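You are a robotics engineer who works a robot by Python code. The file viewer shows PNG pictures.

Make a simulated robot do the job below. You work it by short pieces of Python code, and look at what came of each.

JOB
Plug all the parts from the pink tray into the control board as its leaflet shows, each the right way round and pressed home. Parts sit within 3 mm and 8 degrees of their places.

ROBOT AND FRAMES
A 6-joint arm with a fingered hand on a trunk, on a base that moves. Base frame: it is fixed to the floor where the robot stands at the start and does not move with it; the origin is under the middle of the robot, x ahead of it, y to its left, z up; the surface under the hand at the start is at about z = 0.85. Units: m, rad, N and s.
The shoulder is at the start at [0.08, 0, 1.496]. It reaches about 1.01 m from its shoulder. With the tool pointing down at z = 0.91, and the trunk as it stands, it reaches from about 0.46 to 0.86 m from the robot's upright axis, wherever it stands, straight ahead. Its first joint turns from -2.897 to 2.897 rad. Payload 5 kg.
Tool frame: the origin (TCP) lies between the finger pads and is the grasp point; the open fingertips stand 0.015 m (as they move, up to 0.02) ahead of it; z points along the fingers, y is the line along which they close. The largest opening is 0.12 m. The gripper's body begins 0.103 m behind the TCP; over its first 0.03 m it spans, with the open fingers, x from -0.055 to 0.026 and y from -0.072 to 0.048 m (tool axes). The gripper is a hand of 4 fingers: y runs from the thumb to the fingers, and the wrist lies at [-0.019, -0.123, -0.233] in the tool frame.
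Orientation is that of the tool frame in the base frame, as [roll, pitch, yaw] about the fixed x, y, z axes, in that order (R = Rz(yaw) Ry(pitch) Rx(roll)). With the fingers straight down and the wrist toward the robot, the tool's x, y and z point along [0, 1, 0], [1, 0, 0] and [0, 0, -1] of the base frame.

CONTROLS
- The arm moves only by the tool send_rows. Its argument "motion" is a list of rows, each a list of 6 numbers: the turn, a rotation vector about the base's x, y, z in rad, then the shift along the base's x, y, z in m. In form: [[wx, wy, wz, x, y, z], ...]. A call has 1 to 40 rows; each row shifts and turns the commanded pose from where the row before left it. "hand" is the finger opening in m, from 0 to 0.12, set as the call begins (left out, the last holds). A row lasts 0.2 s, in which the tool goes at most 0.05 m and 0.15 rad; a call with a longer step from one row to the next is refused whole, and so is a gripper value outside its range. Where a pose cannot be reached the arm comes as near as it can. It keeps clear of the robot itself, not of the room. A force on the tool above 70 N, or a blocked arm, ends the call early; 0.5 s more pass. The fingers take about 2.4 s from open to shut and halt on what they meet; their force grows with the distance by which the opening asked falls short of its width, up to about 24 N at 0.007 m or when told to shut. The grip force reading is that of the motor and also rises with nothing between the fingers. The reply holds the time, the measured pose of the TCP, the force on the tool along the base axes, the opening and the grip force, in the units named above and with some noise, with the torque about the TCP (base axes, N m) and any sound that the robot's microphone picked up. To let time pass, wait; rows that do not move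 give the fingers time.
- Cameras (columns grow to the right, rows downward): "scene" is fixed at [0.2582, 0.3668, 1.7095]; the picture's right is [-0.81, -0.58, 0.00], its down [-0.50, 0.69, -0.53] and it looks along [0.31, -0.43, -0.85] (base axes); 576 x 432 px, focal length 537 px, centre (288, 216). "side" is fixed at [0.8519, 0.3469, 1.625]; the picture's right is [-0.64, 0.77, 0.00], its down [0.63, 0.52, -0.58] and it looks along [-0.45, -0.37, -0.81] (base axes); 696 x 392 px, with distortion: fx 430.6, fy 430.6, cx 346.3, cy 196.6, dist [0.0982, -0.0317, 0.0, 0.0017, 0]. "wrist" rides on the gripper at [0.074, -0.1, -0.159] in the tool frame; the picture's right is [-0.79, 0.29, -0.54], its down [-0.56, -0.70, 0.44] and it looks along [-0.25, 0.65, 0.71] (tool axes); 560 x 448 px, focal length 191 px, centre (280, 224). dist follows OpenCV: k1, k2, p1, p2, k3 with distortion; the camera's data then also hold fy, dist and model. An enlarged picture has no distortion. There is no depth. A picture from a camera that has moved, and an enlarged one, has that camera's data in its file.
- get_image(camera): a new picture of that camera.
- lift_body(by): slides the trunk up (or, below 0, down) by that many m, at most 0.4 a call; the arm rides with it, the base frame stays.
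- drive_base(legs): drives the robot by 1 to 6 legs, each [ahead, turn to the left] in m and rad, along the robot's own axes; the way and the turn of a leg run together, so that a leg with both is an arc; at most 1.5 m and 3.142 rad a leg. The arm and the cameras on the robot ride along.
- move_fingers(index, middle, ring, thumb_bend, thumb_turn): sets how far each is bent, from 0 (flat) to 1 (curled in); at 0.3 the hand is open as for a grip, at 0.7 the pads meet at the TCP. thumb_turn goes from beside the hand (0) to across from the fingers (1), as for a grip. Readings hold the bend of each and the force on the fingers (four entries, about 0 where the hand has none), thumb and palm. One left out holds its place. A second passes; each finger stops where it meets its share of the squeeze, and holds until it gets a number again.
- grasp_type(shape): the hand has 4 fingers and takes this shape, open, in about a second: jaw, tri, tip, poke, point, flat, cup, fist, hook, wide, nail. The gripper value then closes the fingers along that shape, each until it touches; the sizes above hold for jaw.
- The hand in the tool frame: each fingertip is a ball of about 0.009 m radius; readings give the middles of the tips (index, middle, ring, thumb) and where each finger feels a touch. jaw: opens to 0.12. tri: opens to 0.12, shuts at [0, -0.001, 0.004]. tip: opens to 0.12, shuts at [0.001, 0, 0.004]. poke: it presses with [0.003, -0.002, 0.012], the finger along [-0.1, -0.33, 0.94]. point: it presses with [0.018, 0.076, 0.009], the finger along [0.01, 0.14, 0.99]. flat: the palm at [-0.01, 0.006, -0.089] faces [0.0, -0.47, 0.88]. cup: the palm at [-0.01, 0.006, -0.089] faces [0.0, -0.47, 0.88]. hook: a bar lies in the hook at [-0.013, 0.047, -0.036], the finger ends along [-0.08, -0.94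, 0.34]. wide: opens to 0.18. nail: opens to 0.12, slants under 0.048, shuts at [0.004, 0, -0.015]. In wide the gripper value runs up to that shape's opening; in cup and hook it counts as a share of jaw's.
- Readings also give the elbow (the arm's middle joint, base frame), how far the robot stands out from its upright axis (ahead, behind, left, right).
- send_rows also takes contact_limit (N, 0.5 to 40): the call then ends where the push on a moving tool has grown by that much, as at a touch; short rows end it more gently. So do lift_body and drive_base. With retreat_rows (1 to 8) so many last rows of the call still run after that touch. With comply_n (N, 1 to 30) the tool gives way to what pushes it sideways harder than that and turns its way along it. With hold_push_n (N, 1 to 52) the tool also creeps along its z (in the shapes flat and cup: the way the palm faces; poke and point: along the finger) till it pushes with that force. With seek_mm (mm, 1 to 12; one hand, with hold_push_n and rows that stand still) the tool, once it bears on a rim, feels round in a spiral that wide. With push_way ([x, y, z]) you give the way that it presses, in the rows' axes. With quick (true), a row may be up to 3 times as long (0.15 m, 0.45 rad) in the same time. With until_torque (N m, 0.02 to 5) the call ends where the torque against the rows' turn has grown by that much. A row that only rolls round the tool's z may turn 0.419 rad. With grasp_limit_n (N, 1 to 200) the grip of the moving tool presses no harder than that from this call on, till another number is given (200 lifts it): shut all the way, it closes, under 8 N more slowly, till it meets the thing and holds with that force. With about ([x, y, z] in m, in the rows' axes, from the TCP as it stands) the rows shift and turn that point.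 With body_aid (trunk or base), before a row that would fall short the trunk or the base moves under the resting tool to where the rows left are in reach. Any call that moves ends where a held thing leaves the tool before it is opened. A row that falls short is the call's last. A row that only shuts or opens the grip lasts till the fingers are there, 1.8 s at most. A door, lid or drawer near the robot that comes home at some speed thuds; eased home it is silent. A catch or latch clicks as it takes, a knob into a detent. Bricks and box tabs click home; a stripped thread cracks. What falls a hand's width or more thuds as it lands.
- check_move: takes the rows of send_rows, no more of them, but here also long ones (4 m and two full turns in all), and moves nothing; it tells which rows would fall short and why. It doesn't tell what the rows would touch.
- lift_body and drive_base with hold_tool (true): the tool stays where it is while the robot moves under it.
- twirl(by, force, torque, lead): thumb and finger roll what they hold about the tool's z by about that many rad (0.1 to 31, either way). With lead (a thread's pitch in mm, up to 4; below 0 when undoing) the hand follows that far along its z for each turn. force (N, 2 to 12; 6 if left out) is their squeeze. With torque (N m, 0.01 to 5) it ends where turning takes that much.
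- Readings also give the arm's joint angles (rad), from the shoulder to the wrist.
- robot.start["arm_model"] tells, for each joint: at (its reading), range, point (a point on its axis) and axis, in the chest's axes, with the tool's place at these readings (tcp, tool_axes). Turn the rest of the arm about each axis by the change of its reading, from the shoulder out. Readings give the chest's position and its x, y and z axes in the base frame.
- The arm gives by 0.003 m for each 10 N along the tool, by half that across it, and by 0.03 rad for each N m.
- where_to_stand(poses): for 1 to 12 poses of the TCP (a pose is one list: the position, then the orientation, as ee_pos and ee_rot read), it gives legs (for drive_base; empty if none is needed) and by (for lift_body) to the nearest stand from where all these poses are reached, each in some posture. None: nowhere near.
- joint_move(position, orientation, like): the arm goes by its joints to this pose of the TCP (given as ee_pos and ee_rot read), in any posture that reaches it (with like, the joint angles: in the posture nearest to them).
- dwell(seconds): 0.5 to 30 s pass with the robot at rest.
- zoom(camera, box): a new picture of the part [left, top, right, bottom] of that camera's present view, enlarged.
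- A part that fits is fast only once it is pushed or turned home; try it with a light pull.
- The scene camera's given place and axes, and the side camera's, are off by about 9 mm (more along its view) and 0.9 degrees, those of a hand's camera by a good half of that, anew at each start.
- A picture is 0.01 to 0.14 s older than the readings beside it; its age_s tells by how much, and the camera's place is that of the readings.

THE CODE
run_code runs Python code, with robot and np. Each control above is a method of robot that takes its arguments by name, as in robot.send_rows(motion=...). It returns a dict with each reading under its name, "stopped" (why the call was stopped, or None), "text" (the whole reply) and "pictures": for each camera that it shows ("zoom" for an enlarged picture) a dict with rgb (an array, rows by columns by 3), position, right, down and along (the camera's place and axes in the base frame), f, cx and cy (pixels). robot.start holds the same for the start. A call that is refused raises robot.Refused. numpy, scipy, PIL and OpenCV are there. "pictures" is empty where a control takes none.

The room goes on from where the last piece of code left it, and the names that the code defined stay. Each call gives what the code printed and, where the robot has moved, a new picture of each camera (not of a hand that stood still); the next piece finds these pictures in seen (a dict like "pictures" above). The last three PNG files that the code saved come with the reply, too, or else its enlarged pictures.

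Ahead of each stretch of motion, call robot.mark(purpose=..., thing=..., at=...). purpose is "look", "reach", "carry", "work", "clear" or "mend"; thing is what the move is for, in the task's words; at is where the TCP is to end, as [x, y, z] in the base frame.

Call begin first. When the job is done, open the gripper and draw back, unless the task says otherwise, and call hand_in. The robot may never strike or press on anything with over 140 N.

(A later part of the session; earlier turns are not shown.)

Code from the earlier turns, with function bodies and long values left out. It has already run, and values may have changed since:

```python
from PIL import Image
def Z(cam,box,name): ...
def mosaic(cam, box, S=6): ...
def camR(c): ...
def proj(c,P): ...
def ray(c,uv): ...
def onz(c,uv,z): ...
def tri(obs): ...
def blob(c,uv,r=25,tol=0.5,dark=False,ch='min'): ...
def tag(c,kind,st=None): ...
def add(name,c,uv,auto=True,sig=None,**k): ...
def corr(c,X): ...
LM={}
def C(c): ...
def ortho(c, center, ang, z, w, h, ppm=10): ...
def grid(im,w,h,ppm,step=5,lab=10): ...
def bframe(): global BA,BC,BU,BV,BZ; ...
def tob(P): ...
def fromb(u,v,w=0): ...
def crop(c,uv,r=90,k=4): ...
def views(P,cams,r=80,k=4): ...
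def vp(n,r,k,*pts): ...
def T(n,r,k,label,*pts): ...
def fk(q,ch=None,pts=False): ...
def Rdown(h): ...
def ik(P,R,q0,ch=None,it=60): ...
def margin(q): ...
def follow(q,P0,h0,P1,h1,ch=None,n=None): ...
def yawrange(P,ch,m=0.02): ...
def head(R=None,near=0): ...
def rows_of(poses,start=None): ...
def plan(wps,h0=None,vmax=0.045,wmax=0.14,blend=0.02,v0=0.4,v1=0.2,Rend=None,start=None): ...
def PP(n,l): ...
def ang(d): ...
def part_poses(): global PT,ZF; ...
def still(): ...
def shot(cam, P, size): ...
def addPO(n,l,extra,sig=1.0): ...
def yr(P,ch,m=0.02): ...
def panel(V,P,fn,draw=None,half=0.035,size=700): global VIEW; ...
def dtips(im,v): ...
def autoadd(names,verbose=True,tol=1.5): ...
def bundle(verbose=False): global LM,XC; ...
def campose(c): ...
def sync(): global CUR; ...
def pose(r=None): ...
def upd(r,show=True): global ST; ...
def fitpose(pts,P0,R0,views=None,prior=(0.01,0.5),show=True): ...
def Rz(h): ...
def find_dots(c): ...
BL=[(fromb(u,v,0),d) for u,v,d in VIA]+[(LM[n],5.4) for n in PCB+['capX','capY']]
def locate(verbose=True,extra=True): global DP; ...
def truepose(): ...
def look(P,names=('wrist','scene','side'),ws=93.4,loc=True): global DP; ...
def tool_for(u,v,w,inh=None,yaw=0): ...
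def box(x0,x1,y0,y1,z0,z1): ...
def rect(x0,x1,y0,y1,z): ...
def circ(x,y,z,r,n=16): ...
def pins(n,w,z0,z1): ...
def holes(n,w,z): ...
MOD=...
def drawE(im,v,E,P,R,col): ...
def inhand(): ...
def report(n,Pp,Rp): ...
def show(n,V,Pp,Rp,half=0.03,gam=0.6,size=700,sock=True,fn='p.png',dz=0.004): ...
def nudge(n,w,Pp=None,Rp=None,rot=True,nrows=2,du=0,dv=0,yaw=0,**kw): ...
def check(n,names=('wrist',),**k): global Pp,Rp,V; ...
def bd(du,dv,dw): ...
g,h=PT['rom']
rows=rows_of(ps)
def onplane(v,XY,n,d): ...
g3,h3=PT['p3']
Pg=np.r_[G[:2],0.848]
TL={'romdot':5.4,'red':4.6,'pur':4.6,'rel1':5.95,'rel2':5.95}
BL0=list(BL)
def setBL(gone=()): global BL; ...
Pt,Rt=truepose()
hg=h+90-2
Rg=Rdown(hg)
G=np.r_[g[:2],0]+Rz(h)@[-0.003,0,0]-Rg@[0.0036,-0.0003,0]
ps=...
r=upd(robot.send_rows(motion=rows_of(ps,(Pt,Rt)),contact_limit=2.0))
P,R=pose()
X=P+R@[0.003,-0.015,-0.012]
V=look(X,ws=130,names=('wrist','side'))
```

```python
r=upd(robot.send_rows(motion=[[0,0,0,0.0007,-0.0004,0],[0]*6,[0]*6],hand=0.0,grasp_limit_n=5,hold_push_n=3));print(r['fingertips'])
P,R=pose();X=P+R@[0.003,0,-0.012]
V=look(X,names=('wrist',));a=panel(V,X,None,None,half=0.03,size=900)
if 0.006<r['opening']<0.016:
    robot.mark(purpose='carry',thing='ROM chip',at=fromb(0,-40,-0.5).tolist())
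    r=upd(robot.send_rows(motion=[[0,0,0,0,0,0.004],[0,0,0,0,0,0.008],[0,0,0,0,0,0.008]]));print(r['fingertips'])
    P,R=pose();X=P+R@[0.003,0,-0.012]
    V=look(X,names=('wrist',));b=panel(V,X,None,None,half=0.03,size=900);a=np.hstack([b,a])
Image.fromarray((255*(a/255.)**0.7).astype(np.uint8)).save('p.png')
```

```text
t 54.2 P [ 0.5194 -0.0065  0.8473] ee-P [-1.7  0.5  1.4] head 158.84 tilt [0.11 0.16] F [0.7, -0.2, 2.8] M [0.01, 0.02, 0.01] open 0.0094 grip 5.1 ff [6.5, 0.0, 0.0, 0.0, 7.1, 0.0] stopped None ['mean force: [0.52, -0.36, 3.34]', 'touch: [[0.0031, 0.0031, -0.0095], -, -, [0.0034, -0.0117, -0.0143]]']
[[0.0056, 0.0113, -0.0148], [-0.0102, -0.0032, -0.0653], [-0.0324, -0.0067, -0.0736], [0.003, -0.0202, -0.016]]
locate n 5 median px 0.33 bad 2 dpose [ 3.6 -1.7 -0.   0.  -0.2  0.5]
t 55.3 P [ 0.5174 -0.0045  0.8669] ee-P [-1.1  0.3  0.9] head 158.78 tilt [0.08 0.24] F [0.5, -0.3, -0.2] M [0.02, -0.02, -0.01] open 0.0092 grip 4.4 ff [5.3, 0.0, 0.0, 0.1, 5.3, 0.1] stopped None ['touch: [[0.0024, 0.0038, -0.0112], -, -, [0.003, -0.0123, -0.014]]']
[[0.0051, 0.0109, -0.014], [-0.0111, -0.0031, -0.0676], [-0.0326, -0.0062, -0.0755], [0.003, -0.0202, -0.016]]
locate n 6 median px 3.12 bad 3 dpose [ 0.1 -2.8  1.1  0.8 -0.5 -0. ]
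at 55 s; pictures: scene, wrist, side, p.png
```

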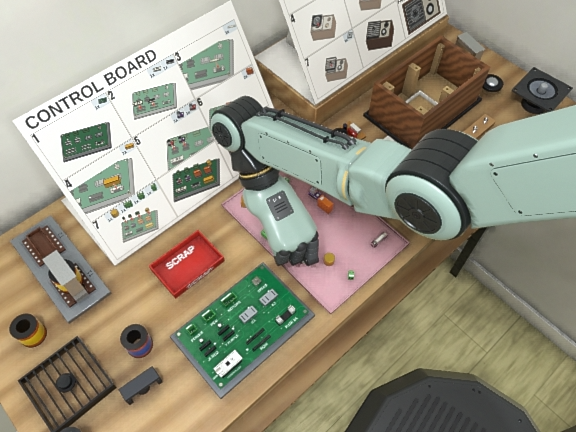

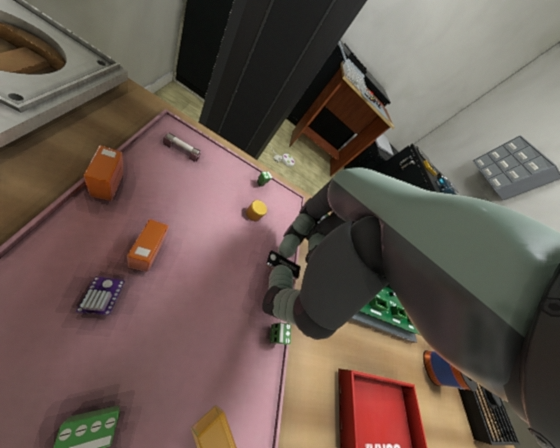

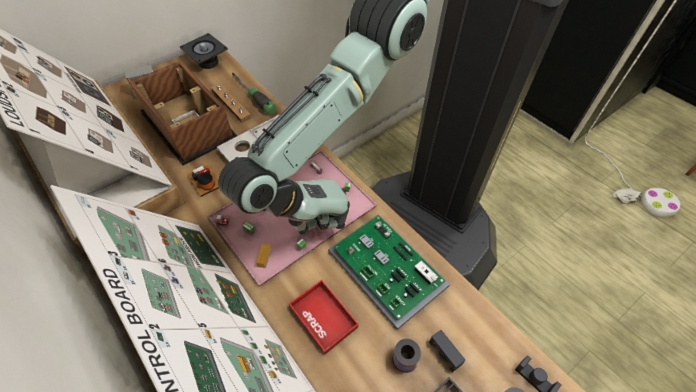

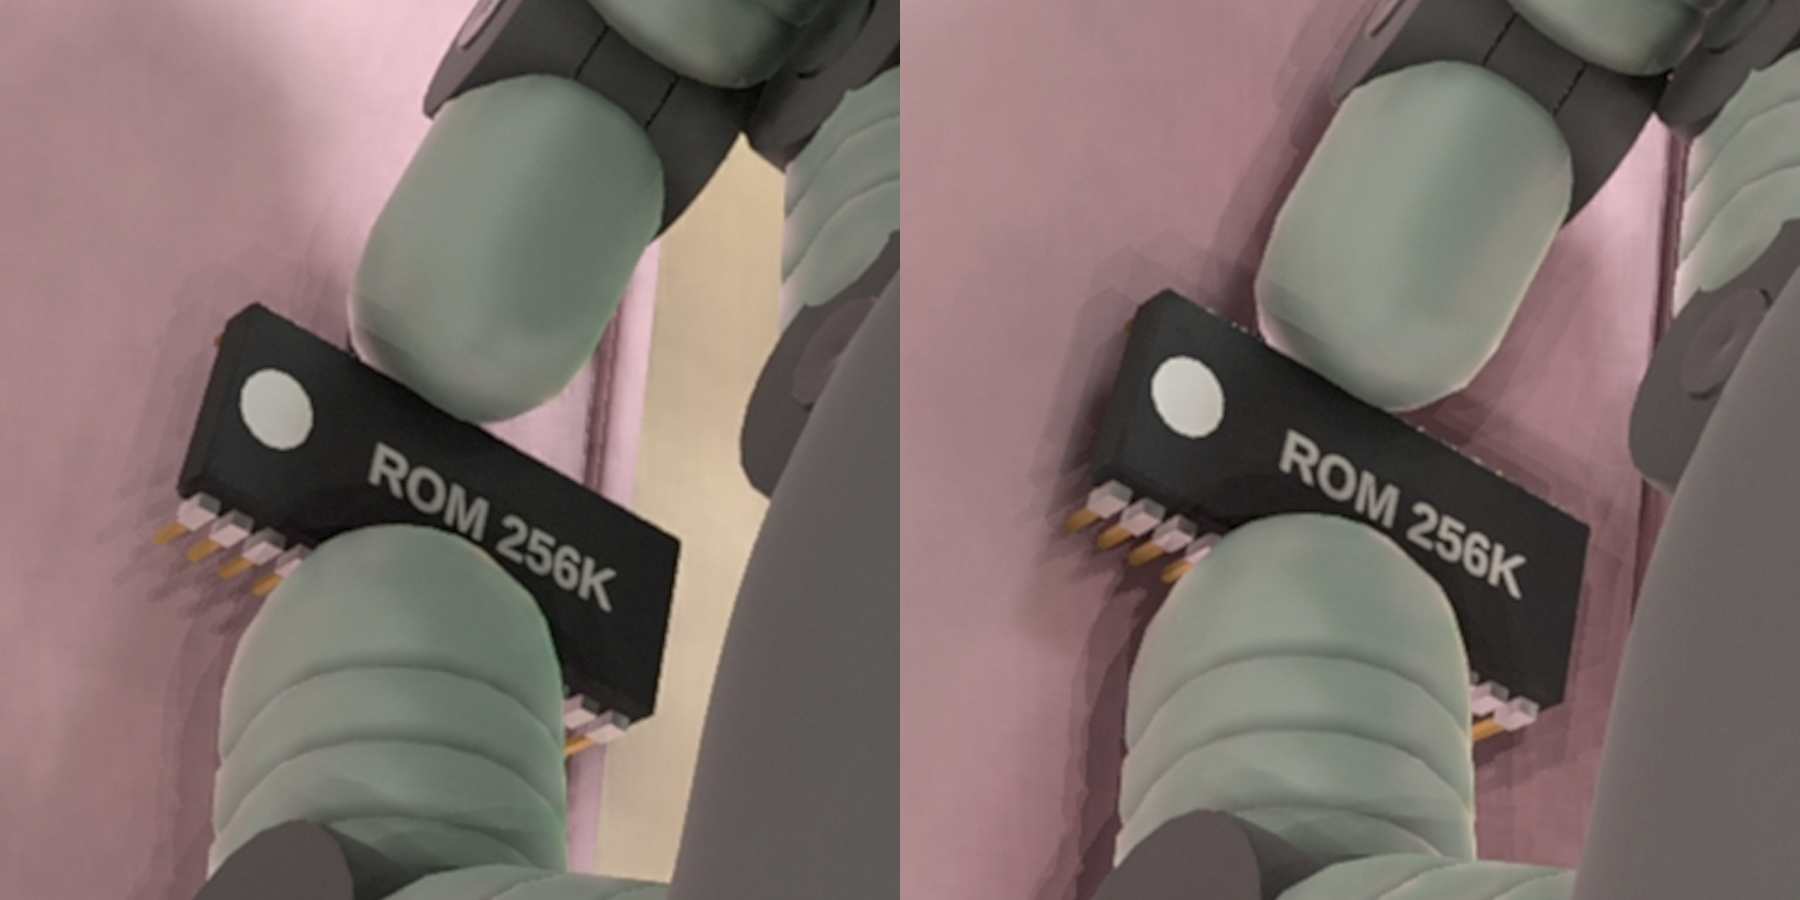

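```python
setBL(['romdot'])
Pt,Rt=truepose()
pts=[((-18.4,6.9,8),(257,302)),((18.4,6.9,8),(682,541)),((-14.4,0,8.2),(277,409)),((-16.51,-7.62,0),(159,540)),((-13.97,-7.62,0),(191,556)),((-11.43,-7.62,0),(223,574)),((-16.51,7.62,0),(218,345)),((18.4,-6.9,8),(658,692))]
Pp,Rp=fitpose(pts,Pt+Rt@[0.0006,-0.004,-0.0055],Rz(h),prior=(0.001,0.1))
INH=(Rt.T@(Pp-Pt),Rt.T@Rp);print(INH)
Ph,Rh=tool_for(0,-40,5+5.5);ht=head(Rh,near=-11);print(Ph,ht,Rh[:,2])
P,R=pose()
ps=plan([(np.r_[P[:2]+[-0.003,0.005],0.895],head(near=158)-25),(np.r_[Ph[:2]+[0.002,-0.008],0.897],ht+10),(Ph,ht)],h0=158,Rend=Rh,blend=0.015)
rows=rows_of(ps);print(len(rows),robot.check_move(motion=rows)['text'].split('\n')[0])
r=upd(robot.send_rows(motion=rows))
def check(n,names=('wrist',),**k):
    global V,Pp,Rp
    P,R=pose();V=look(P+R@INH[0]+[0,0,k.get('dz',0.004)],names);Pp,Rp=inhand();report(n,Pp,Rp)
    show(n,V,Pp,Rp,size={1:1000,2:900,3:660}[len(names)],**k)
ALL=('wrist','scene','side')
check('rom',ALL,half=0.027)
```

```text
fit P [ 0.5197 -0.0057  0.869 ] rpy [-3.4 -1.9 73.5] res [-8, -3, 0, -10, 0, 0, 3, -2, 4, -1, 4, -3, -2, 3, -1, 15]
(array([ 0.0001, -0.0016, -0.0021]), array([[-0.9963,  0.08  ,  0.0316],
       [ 0.0816,  0.9952,  0.0536],
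       [-0.0272,  0.056 , -0.9981]]))
[0.4668 0.1618 0.8798] -16.25318054138121 [ 0.0603  0.0154 -0.9981]
25 every row is in reach
t 60.7 P [0.4674 0.1611 0.8798] ee-P [-0.4 -0.4 -0.4] head -15.97 tilt [3.41 1.03] F [0.1, -0.3, 0.5] M [0.04, -0.04, 0.03] open 0.0091 grip 4.4 ff [4.2, 0.0, 0.0, 0.0, 4.1, 0.1] stopped None ['touch: [[0.0031, 0.0039, -0.0109], -, -, [0.0027, -0.0114, -0.0137]]']
locate n 15 median px 0.11 bad 1 dpose [-2.9  1.2 -0.8  0.1 -0.9 -0.5]
rom du,dv,w (mm) [1.56 1.01 9.99] roll,pitch,yaw [-0.1 -0.1  0.2]
at 61 s; pictures: scene, wrist, side, p.png
```

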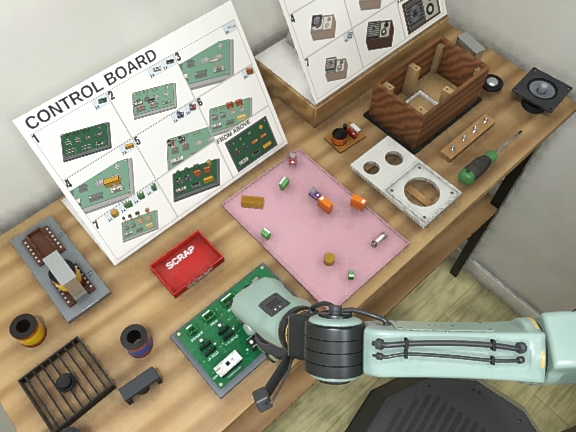

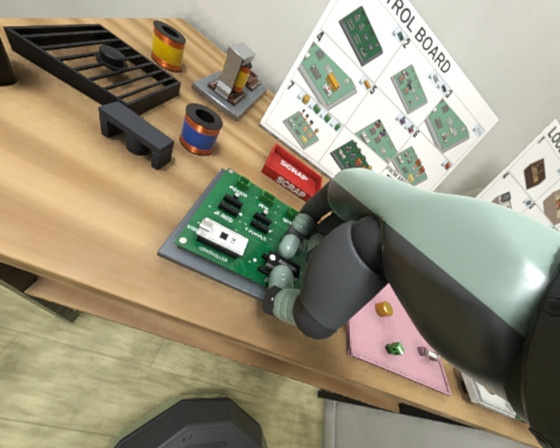

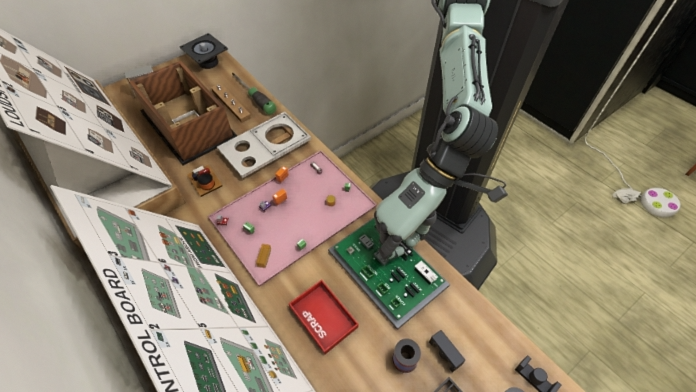

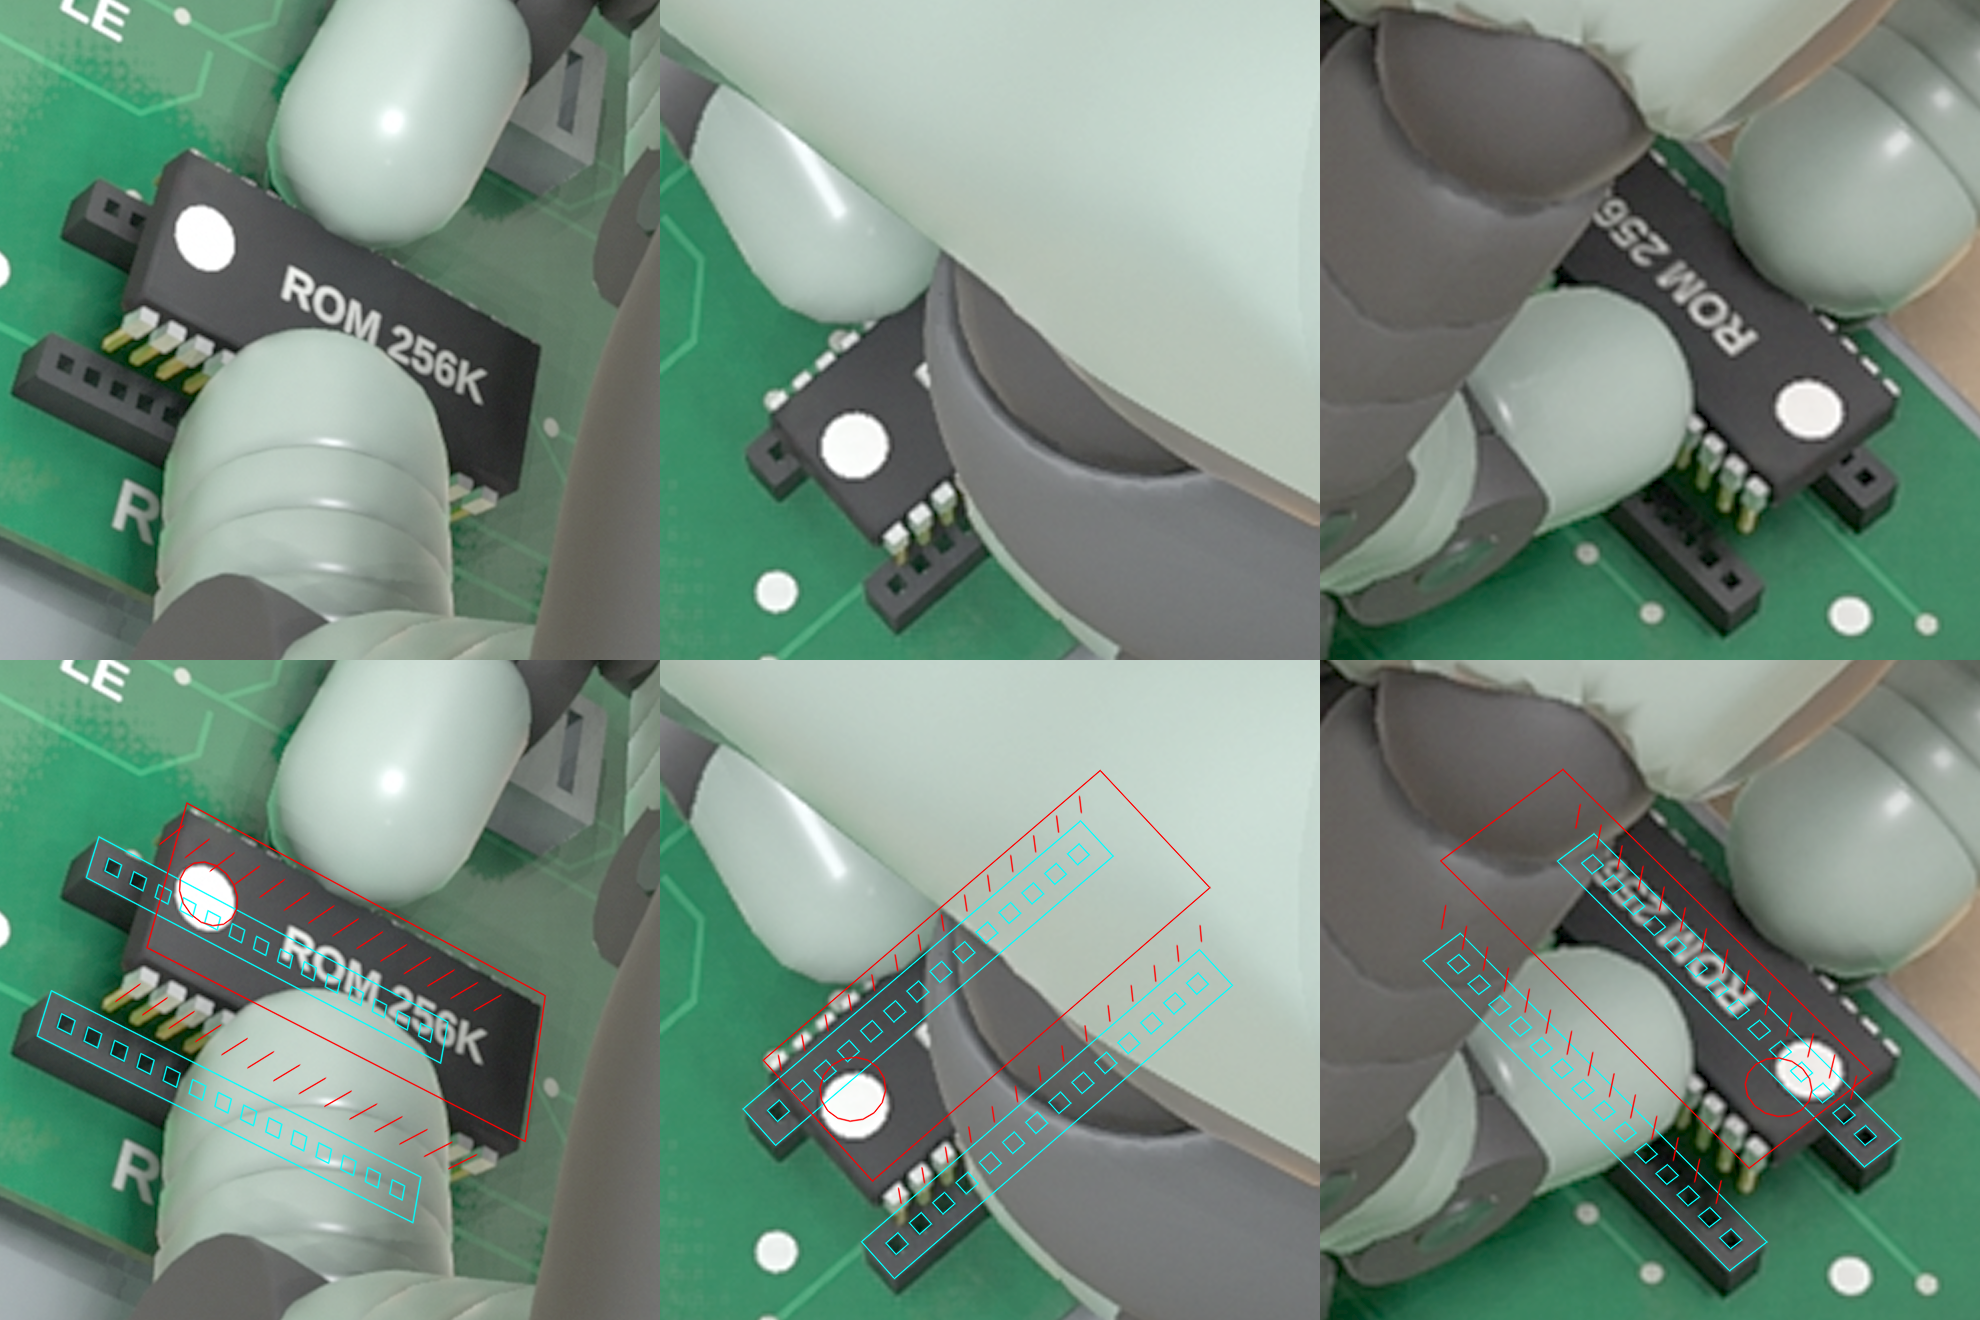

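```python
dot=(-14.4,0,8.3)
pts=[(dot,(204,238)),((-16.51,-7.62,0),(107,346)),((-13.97,-7.62,0),(134,361)),((-11.43,-7.62,0),(162,376)),((18.3,6.8,8.2),(540,346)),((-18.3,6.8,8.2),(194,151)),
(dot,(854,444)),((-16.51,-7.62,0),(902,562)),((-13.97,-7.62,0),(925,541)),(dot,(1809,409)),((-16.51,7.62,0),(1746,530)),((-13.97,7.62,0),(1724,510)),((-11.43,7.62,0),(1702,489))]
def refit(n,pts,prior=(0.01,0.5),**k):
    global Pp,Rp,INH
    Pp,Rp=fitpose(pts,Pp,Rp,prior=prior);Pt,Rt=truepose();INH=(Rt.T@(Pp-Pt),Rt.T@Rp);report(n,Pp,Rp);print('INH',INH[0]*1000)
    show(n,V,Pp,Rp,size={1:1000,2:900,3:660}[len(V)],**k)
MOD['rom']=rect(-18.3,18.3,-6.8,6.8,8.2)+pins(14,7.62,0,4)+circ(*dot,2.7)
refit('rom',pts,half=0.027)
```

```text
fit P [0.4644 0.1623 0.8828] rpy [   1.1    1.8 -101.4] res [4, 2, 0, 0, 0, -1, -1, -2, 0, 0, -7, -5, 5, 1, 0, 0, 0, 1, -3, 0, 0, 0, 0, -1, 0, -1]
rom du,dv,w (mm) [ 0.25 -0.78 11.47] roll,pitch,yaw [1.1 1.8 0.2]
INH [ 1.3341 -3.4527 -3.6359]
at 61 s; pictures: p.png
```

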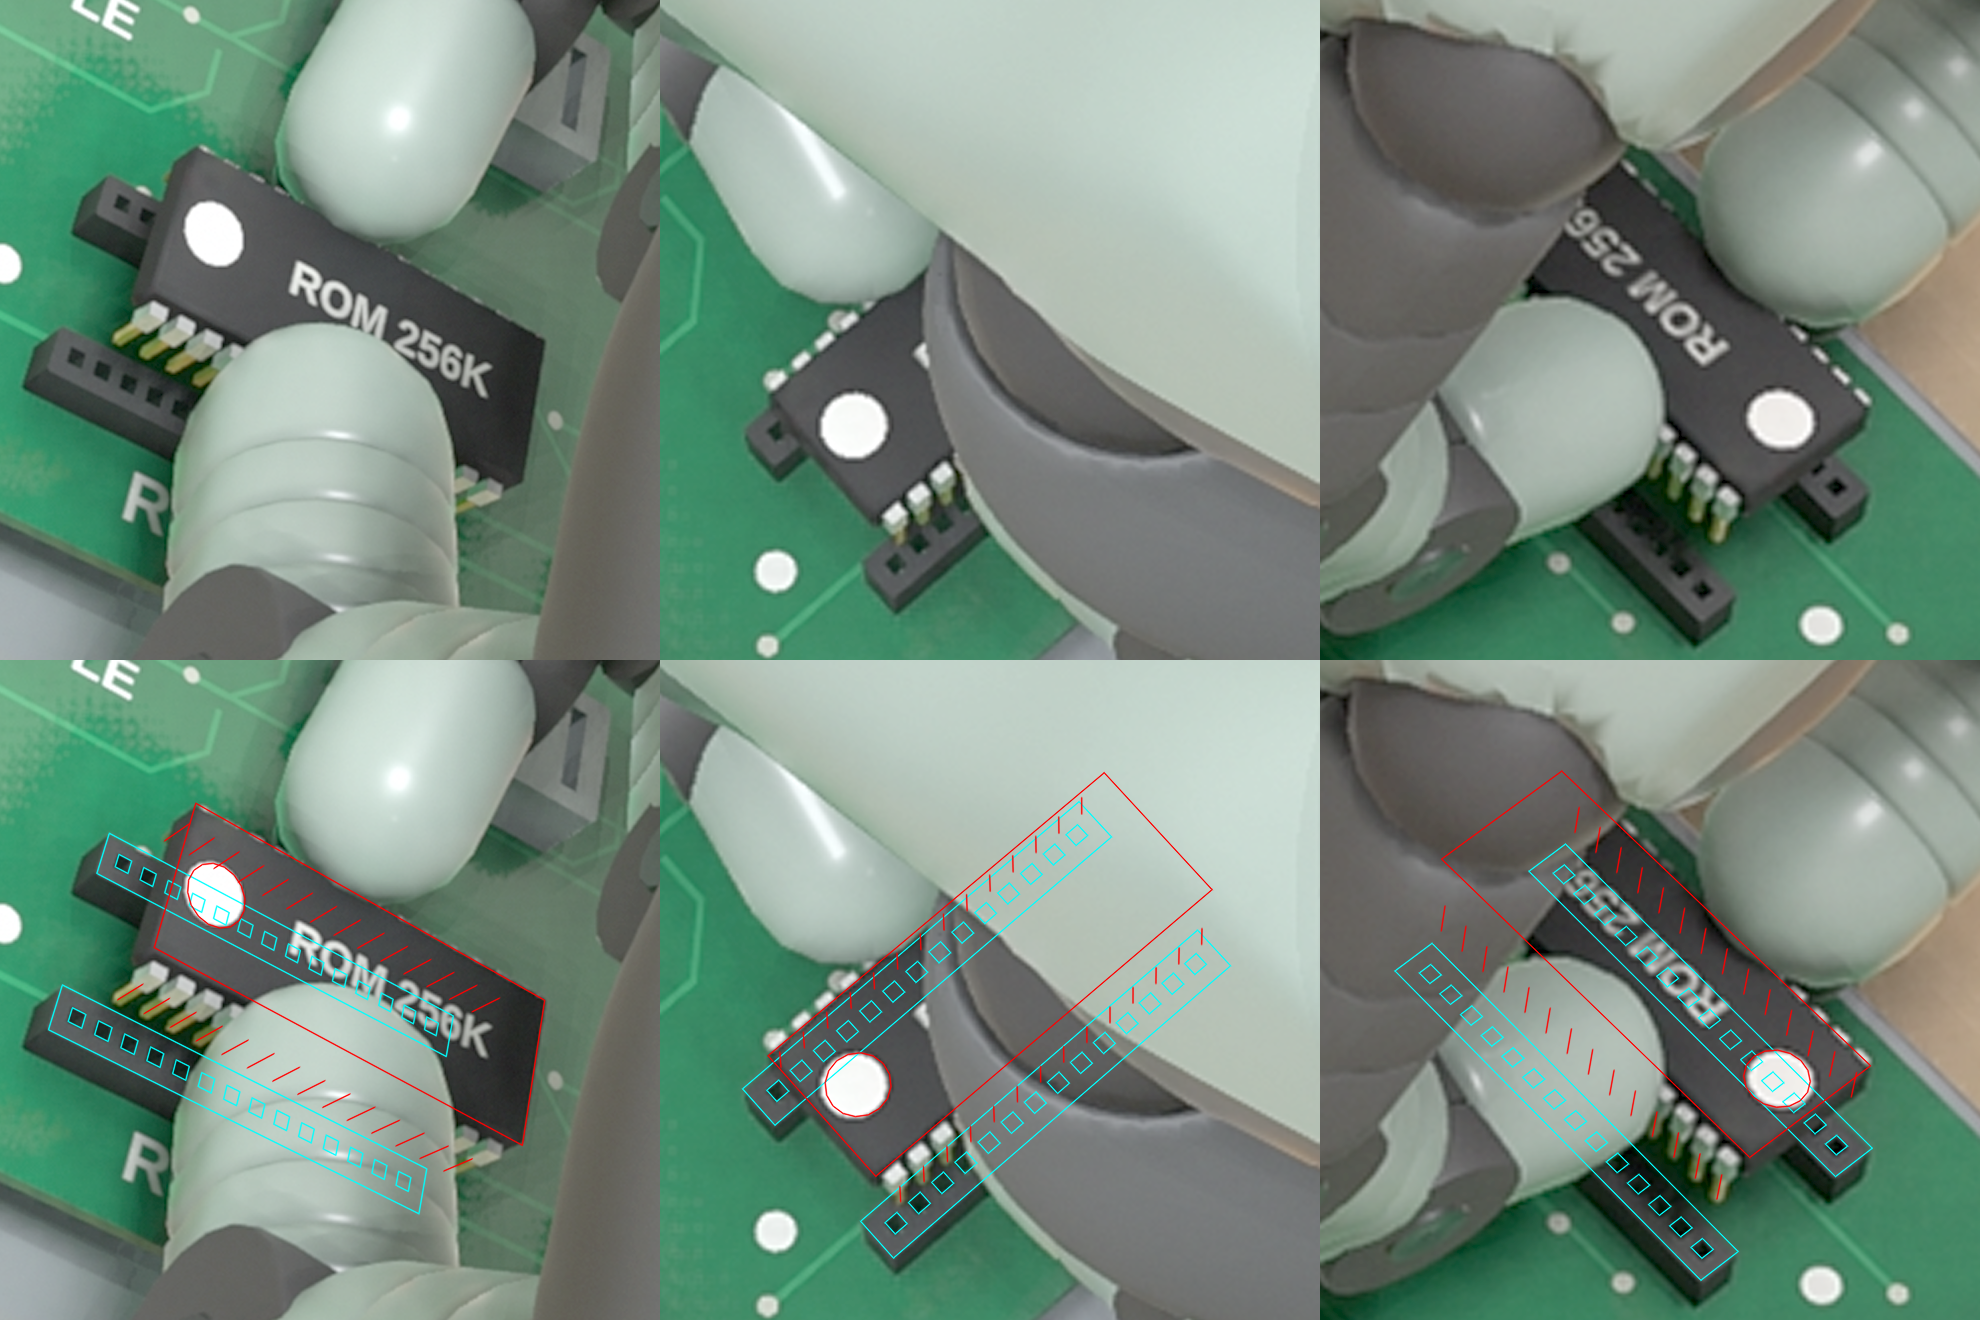

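```python
nudge('rom',6.5);check('rom',ALL,half=0.027)
```

```text
nudge [ 0.72 -0.01 -4.99] [-1.54  1.45 -0.14]
t 61.5 P [0.4677 0.1606 0.8739] ee-P [-0.6  0.3  0.9] head -16.35 tilt [ 1.51 -0.36] F [0.2, -0.2, -0.6] M [0.01, 0.02, 0.0] open 0.0091 grip 4.9 ff [4.4, 0.1, 0.1, 0.1, 4.1, 0.0] stopped None ['touch: [[0.0028, 0.0039, -0.0107], -, -, [0.0025, -0.0126, -0.0133]]']
locate n 15 median px 0.12 bad 1 dpose [-2.1  0.6  1.3  0.4  0.   0.5]
rom du,dv,w (mm) [-0.49 -0.11  6.63] roll,pitch,yaw [-0.5  0.1 -0.2]
at 61 s; pictures: scene, wrist, side, p.png
```

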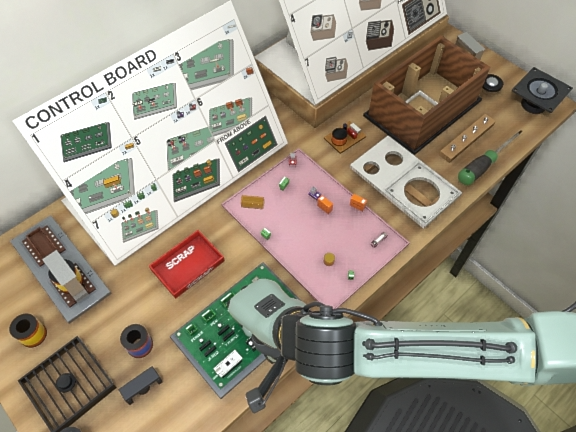

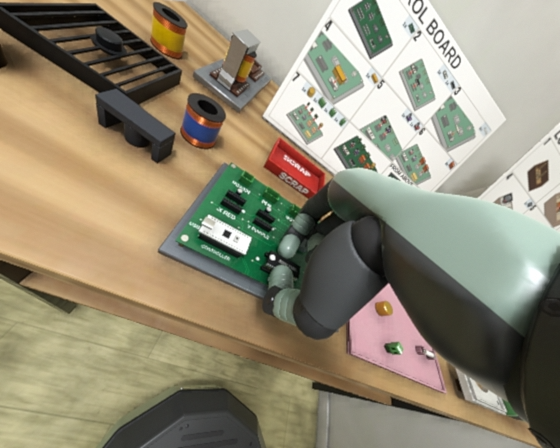

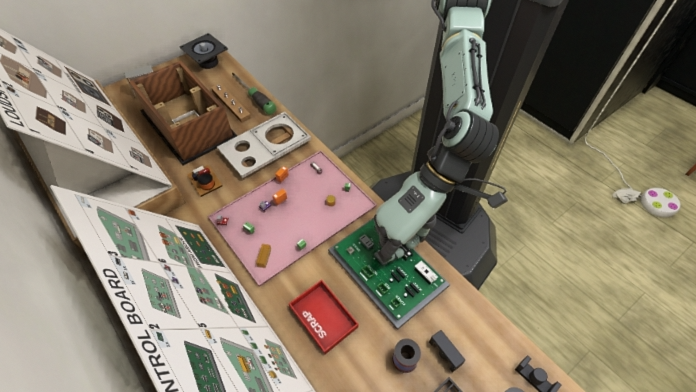

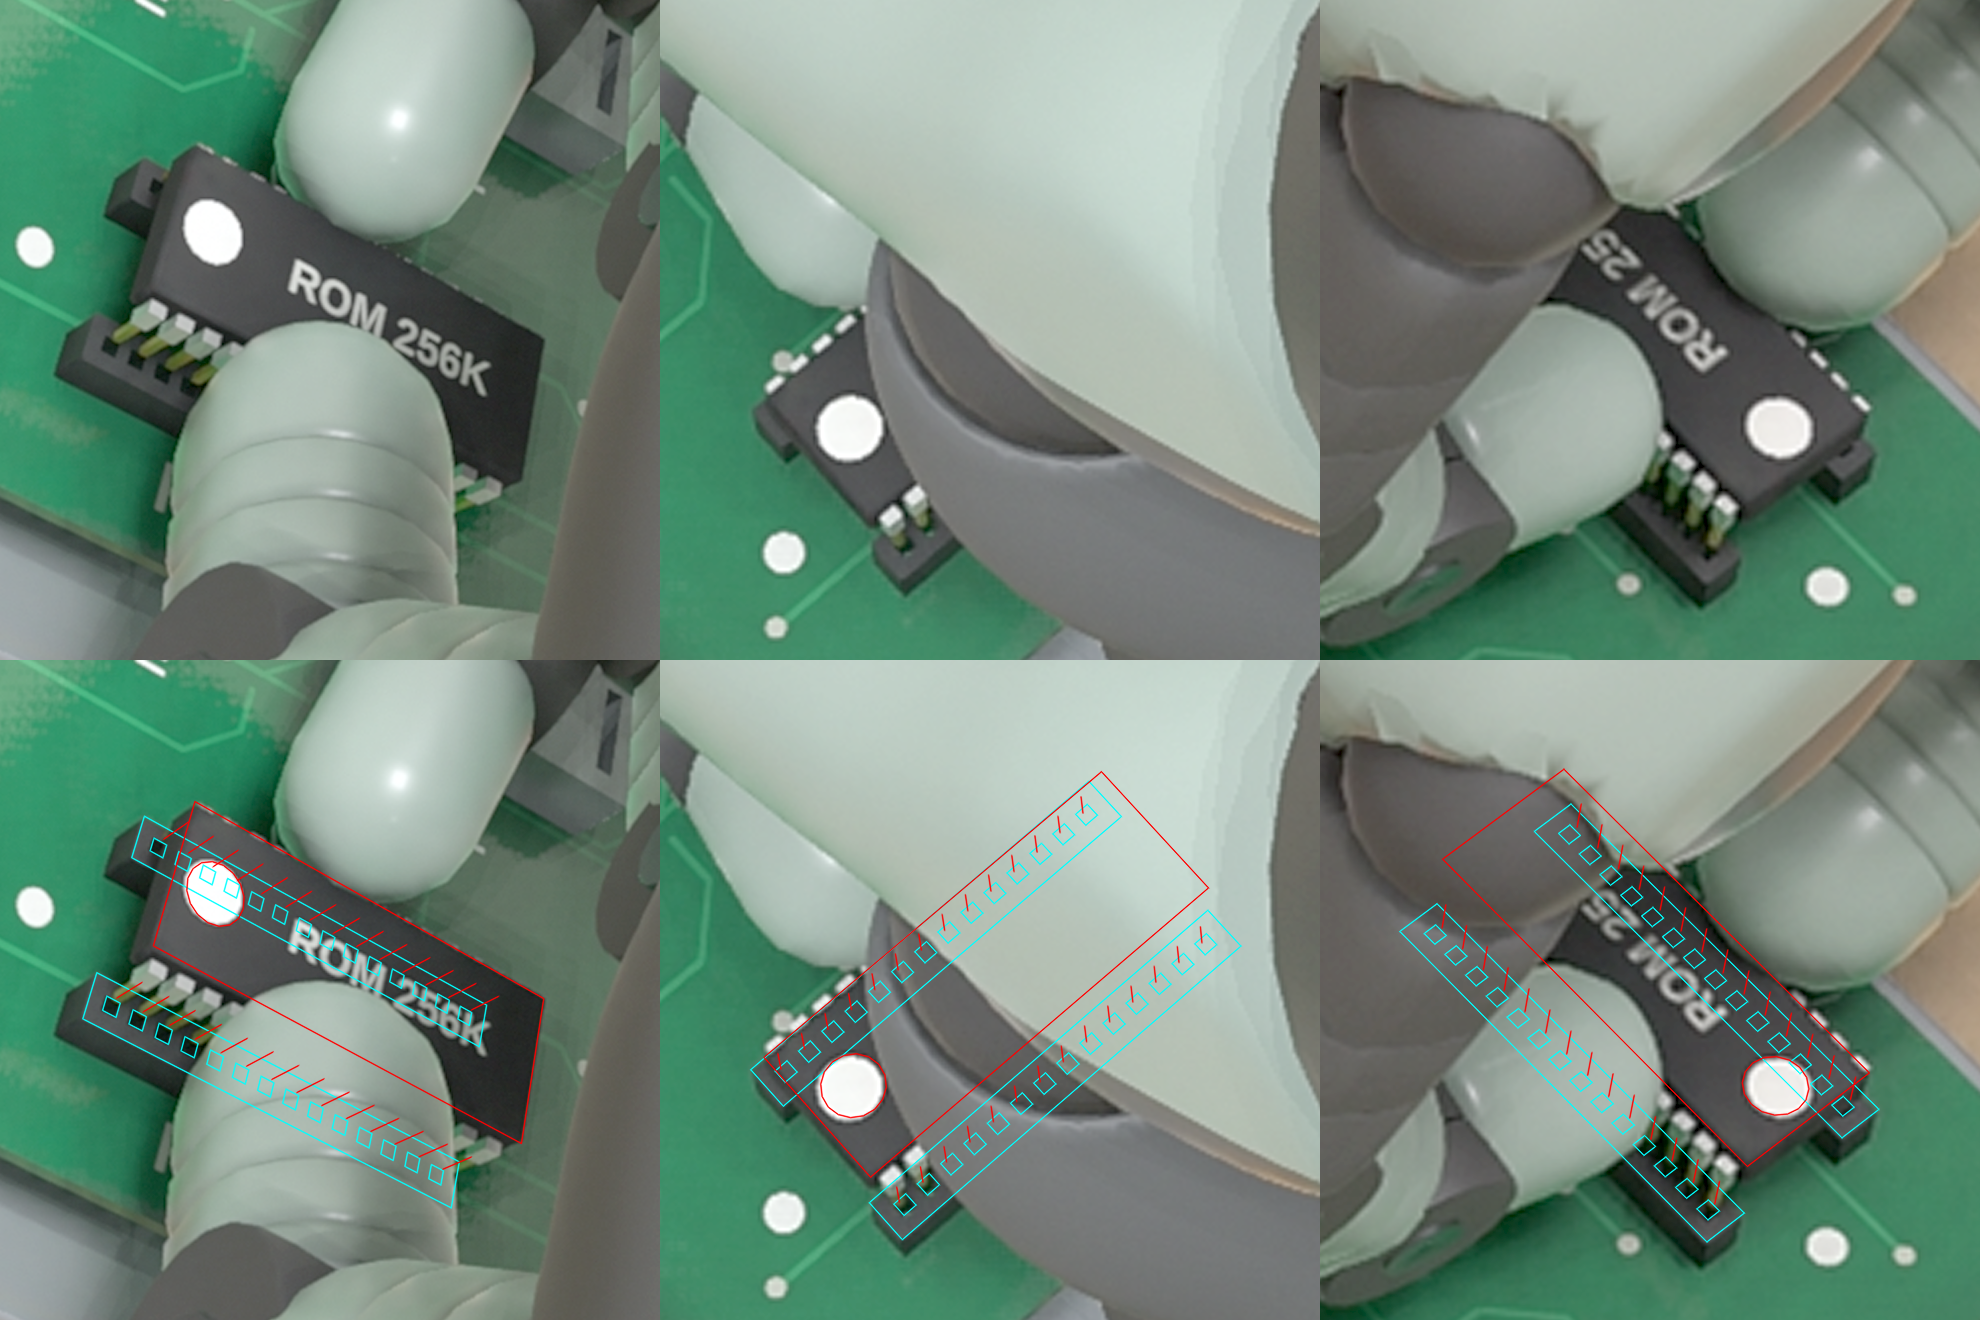

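```python
r=upd(robot.send_rows(motion=[bd(0.4,0.1,-0.6),bd(0,0,-1),bd(0,0,-1),bd(0,0,-0.8)],contact_limit=2.5));check('rom',ALL,half=0.027)
```

```text
t 62.6 P [0.4673 0.1605 0.871 ] ee-P [-0.3  0.5  0.3] head -16.33 tilt [ 1.49 -0.38] F [0.5, -0.4, -0.7] M [-0.01, -0.02, 0.01] open 0.0091 grip 5.0 ff [4.2, 0.1, 0.0, 0.1, 4.1, 0.1] stopped None ['touch: [[0.0029, 0.0041, -0.0109], -, -, [0.0037, -0.012, -0.0132]]']
locate n 14 median px 0.08 bad 0 dpose [-2.5  1.1  1.2  0.4 -0.4  0.2]
rom du,dv,w (mm) [ 0.04 -0.5   3.41] roll,pitch,yaw [-0.5  0.1 -0.2]
at 63 s; pictures: scene, wrist, side, p.png
```

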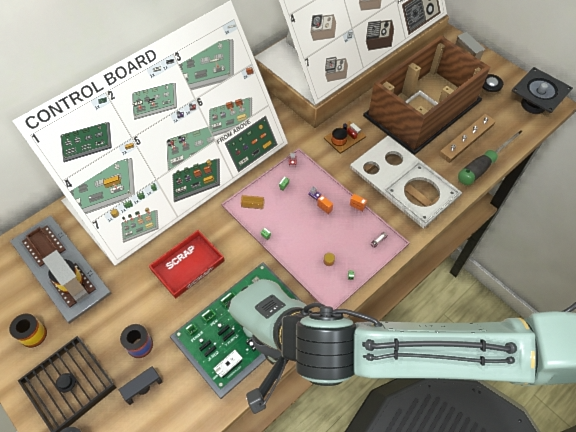

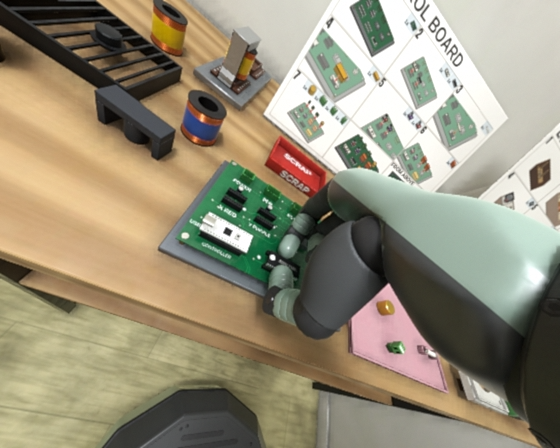

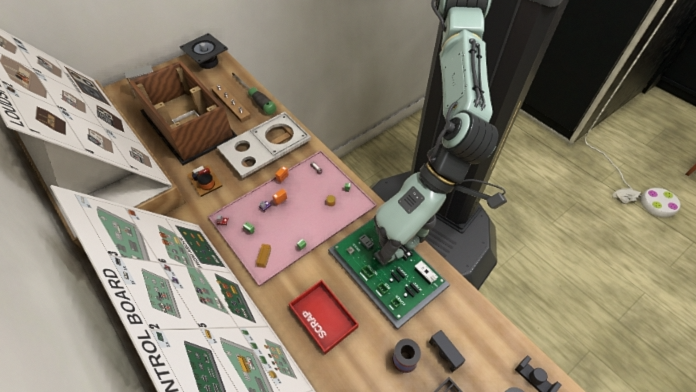

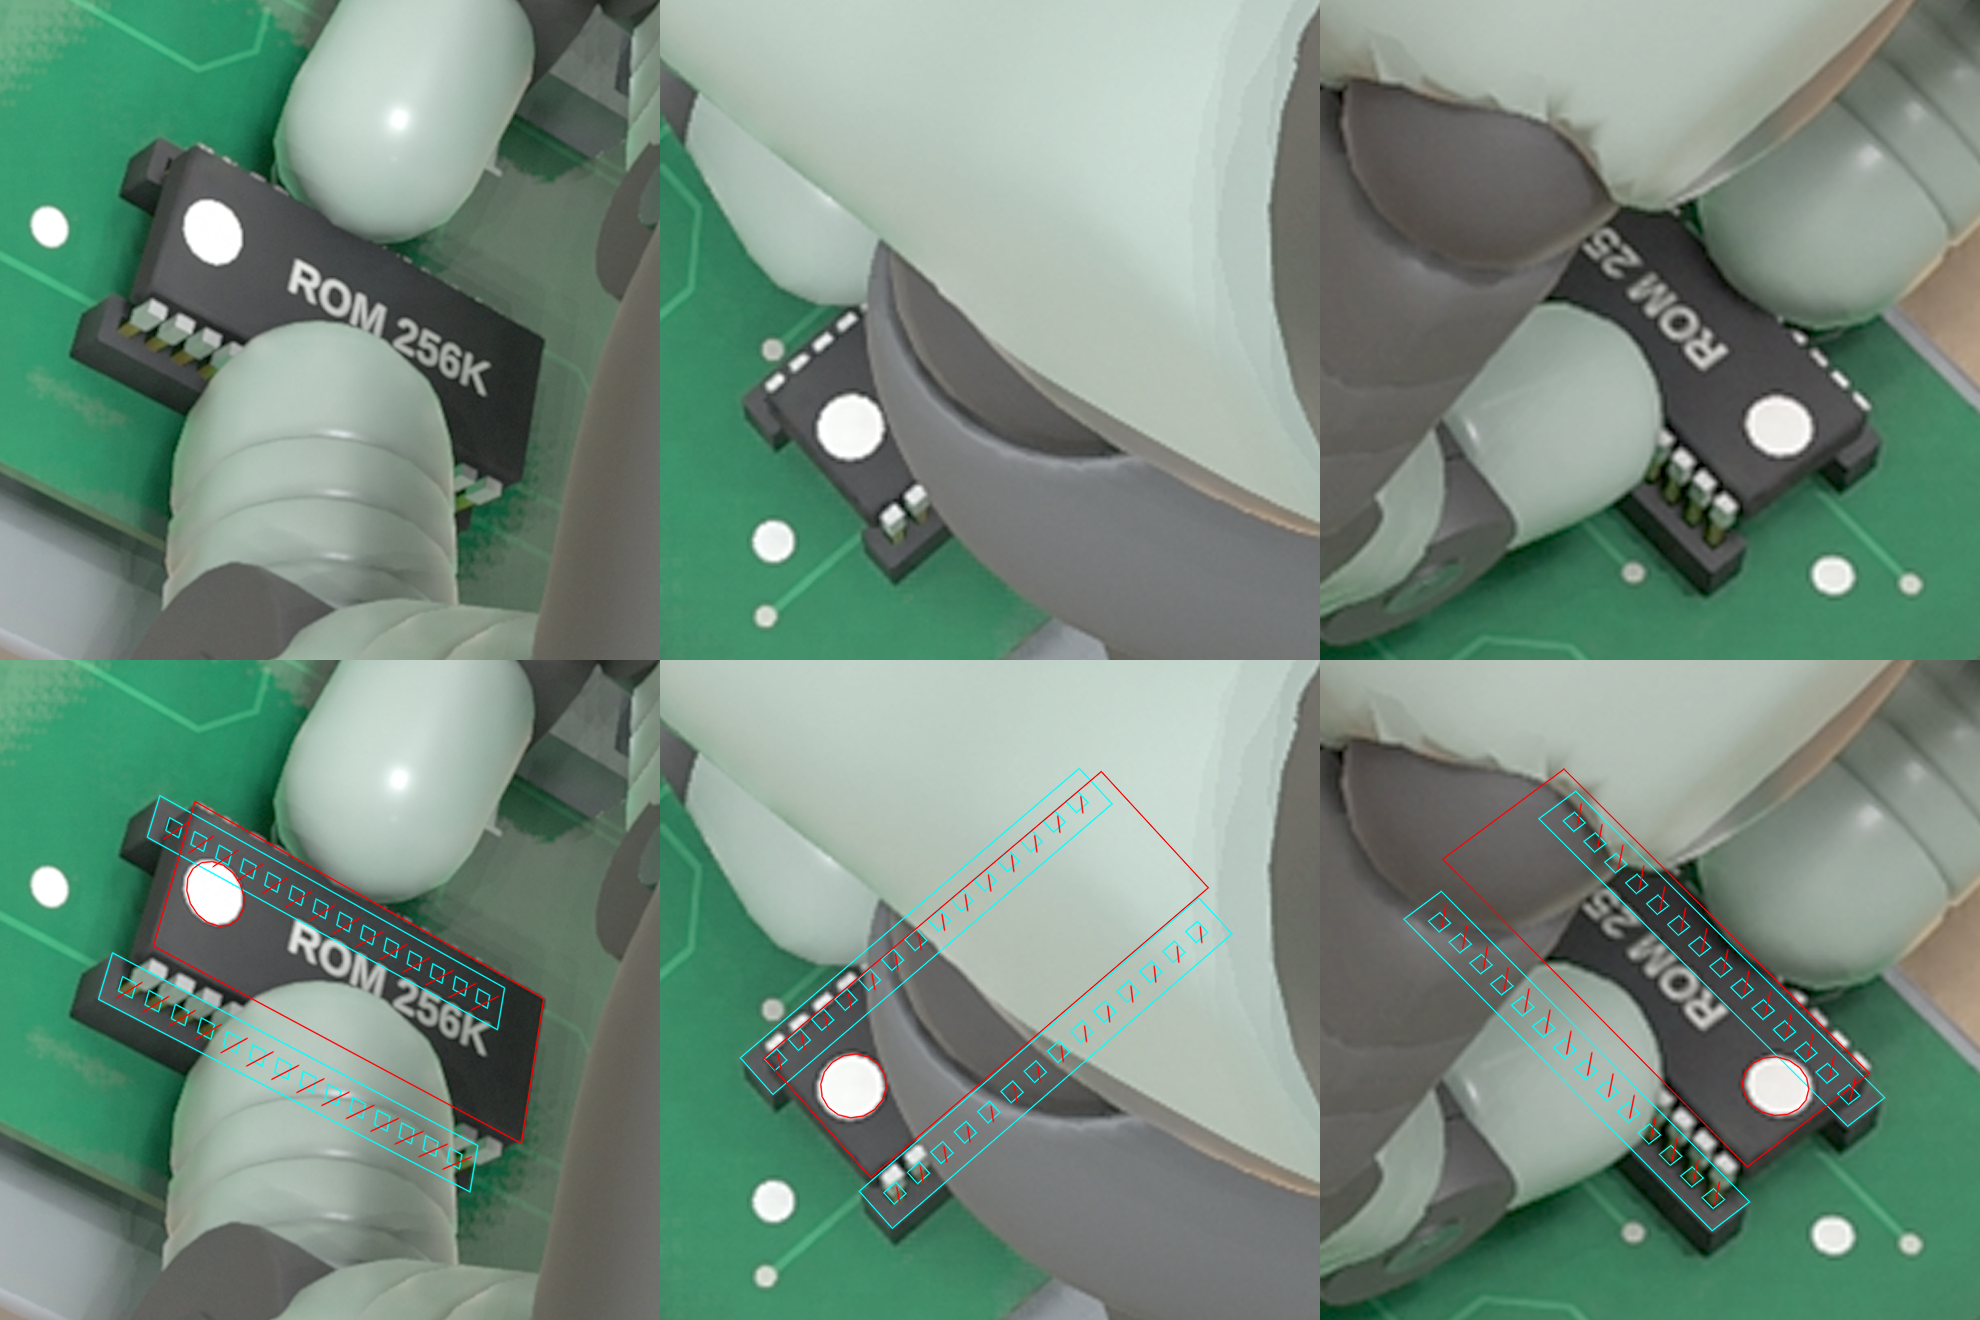

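```python
r=upd(robot.send_rows(motion=[bd(0,0.3,-0.8),bd(0,0,-1),bd(0,0,-1),bd(0,0,-1)],contact_limit=3));check('rom',ALL,half=0.027)
```

```text
t 63.9 P [0.469  0.1607 0.8689] ee-P [-0.8  0.1  2.4] head -16.24 tilt [ 1.51 -0.37] F [0.1, -0.3, 0.8] M [0.01, 0.01, -0.03] open 0.0088 grip 5.1 ff [5.4, 0.0, 0.0, 0.0, 5.1, 0.0] stopped stopped in row 4: the force on the tool changed by as much as was asked; the commanded pose now lies on the row's line, as far along as the tool got ['touch: [[0.0033, 0.0035, -0.0107], -, -, [0.0032, -0.0117, -0.0127]]', "stopped in row 4: the force on the tool changed by as much as was asked; the commanded pose now lies on the row's line, as far along as the tool got"]
locate n 13 median px 0.11 bad 1 dpose [-1.4  0.9  0.1 -0.2 -0.6  1.7]
rom du,dv,w (mm) [-0.09  0.56  2.82] roll,pitch,yaw [-0.5  0.1 -0.2]
at 64 s; pictures: scene, wrist, side, p.png
```

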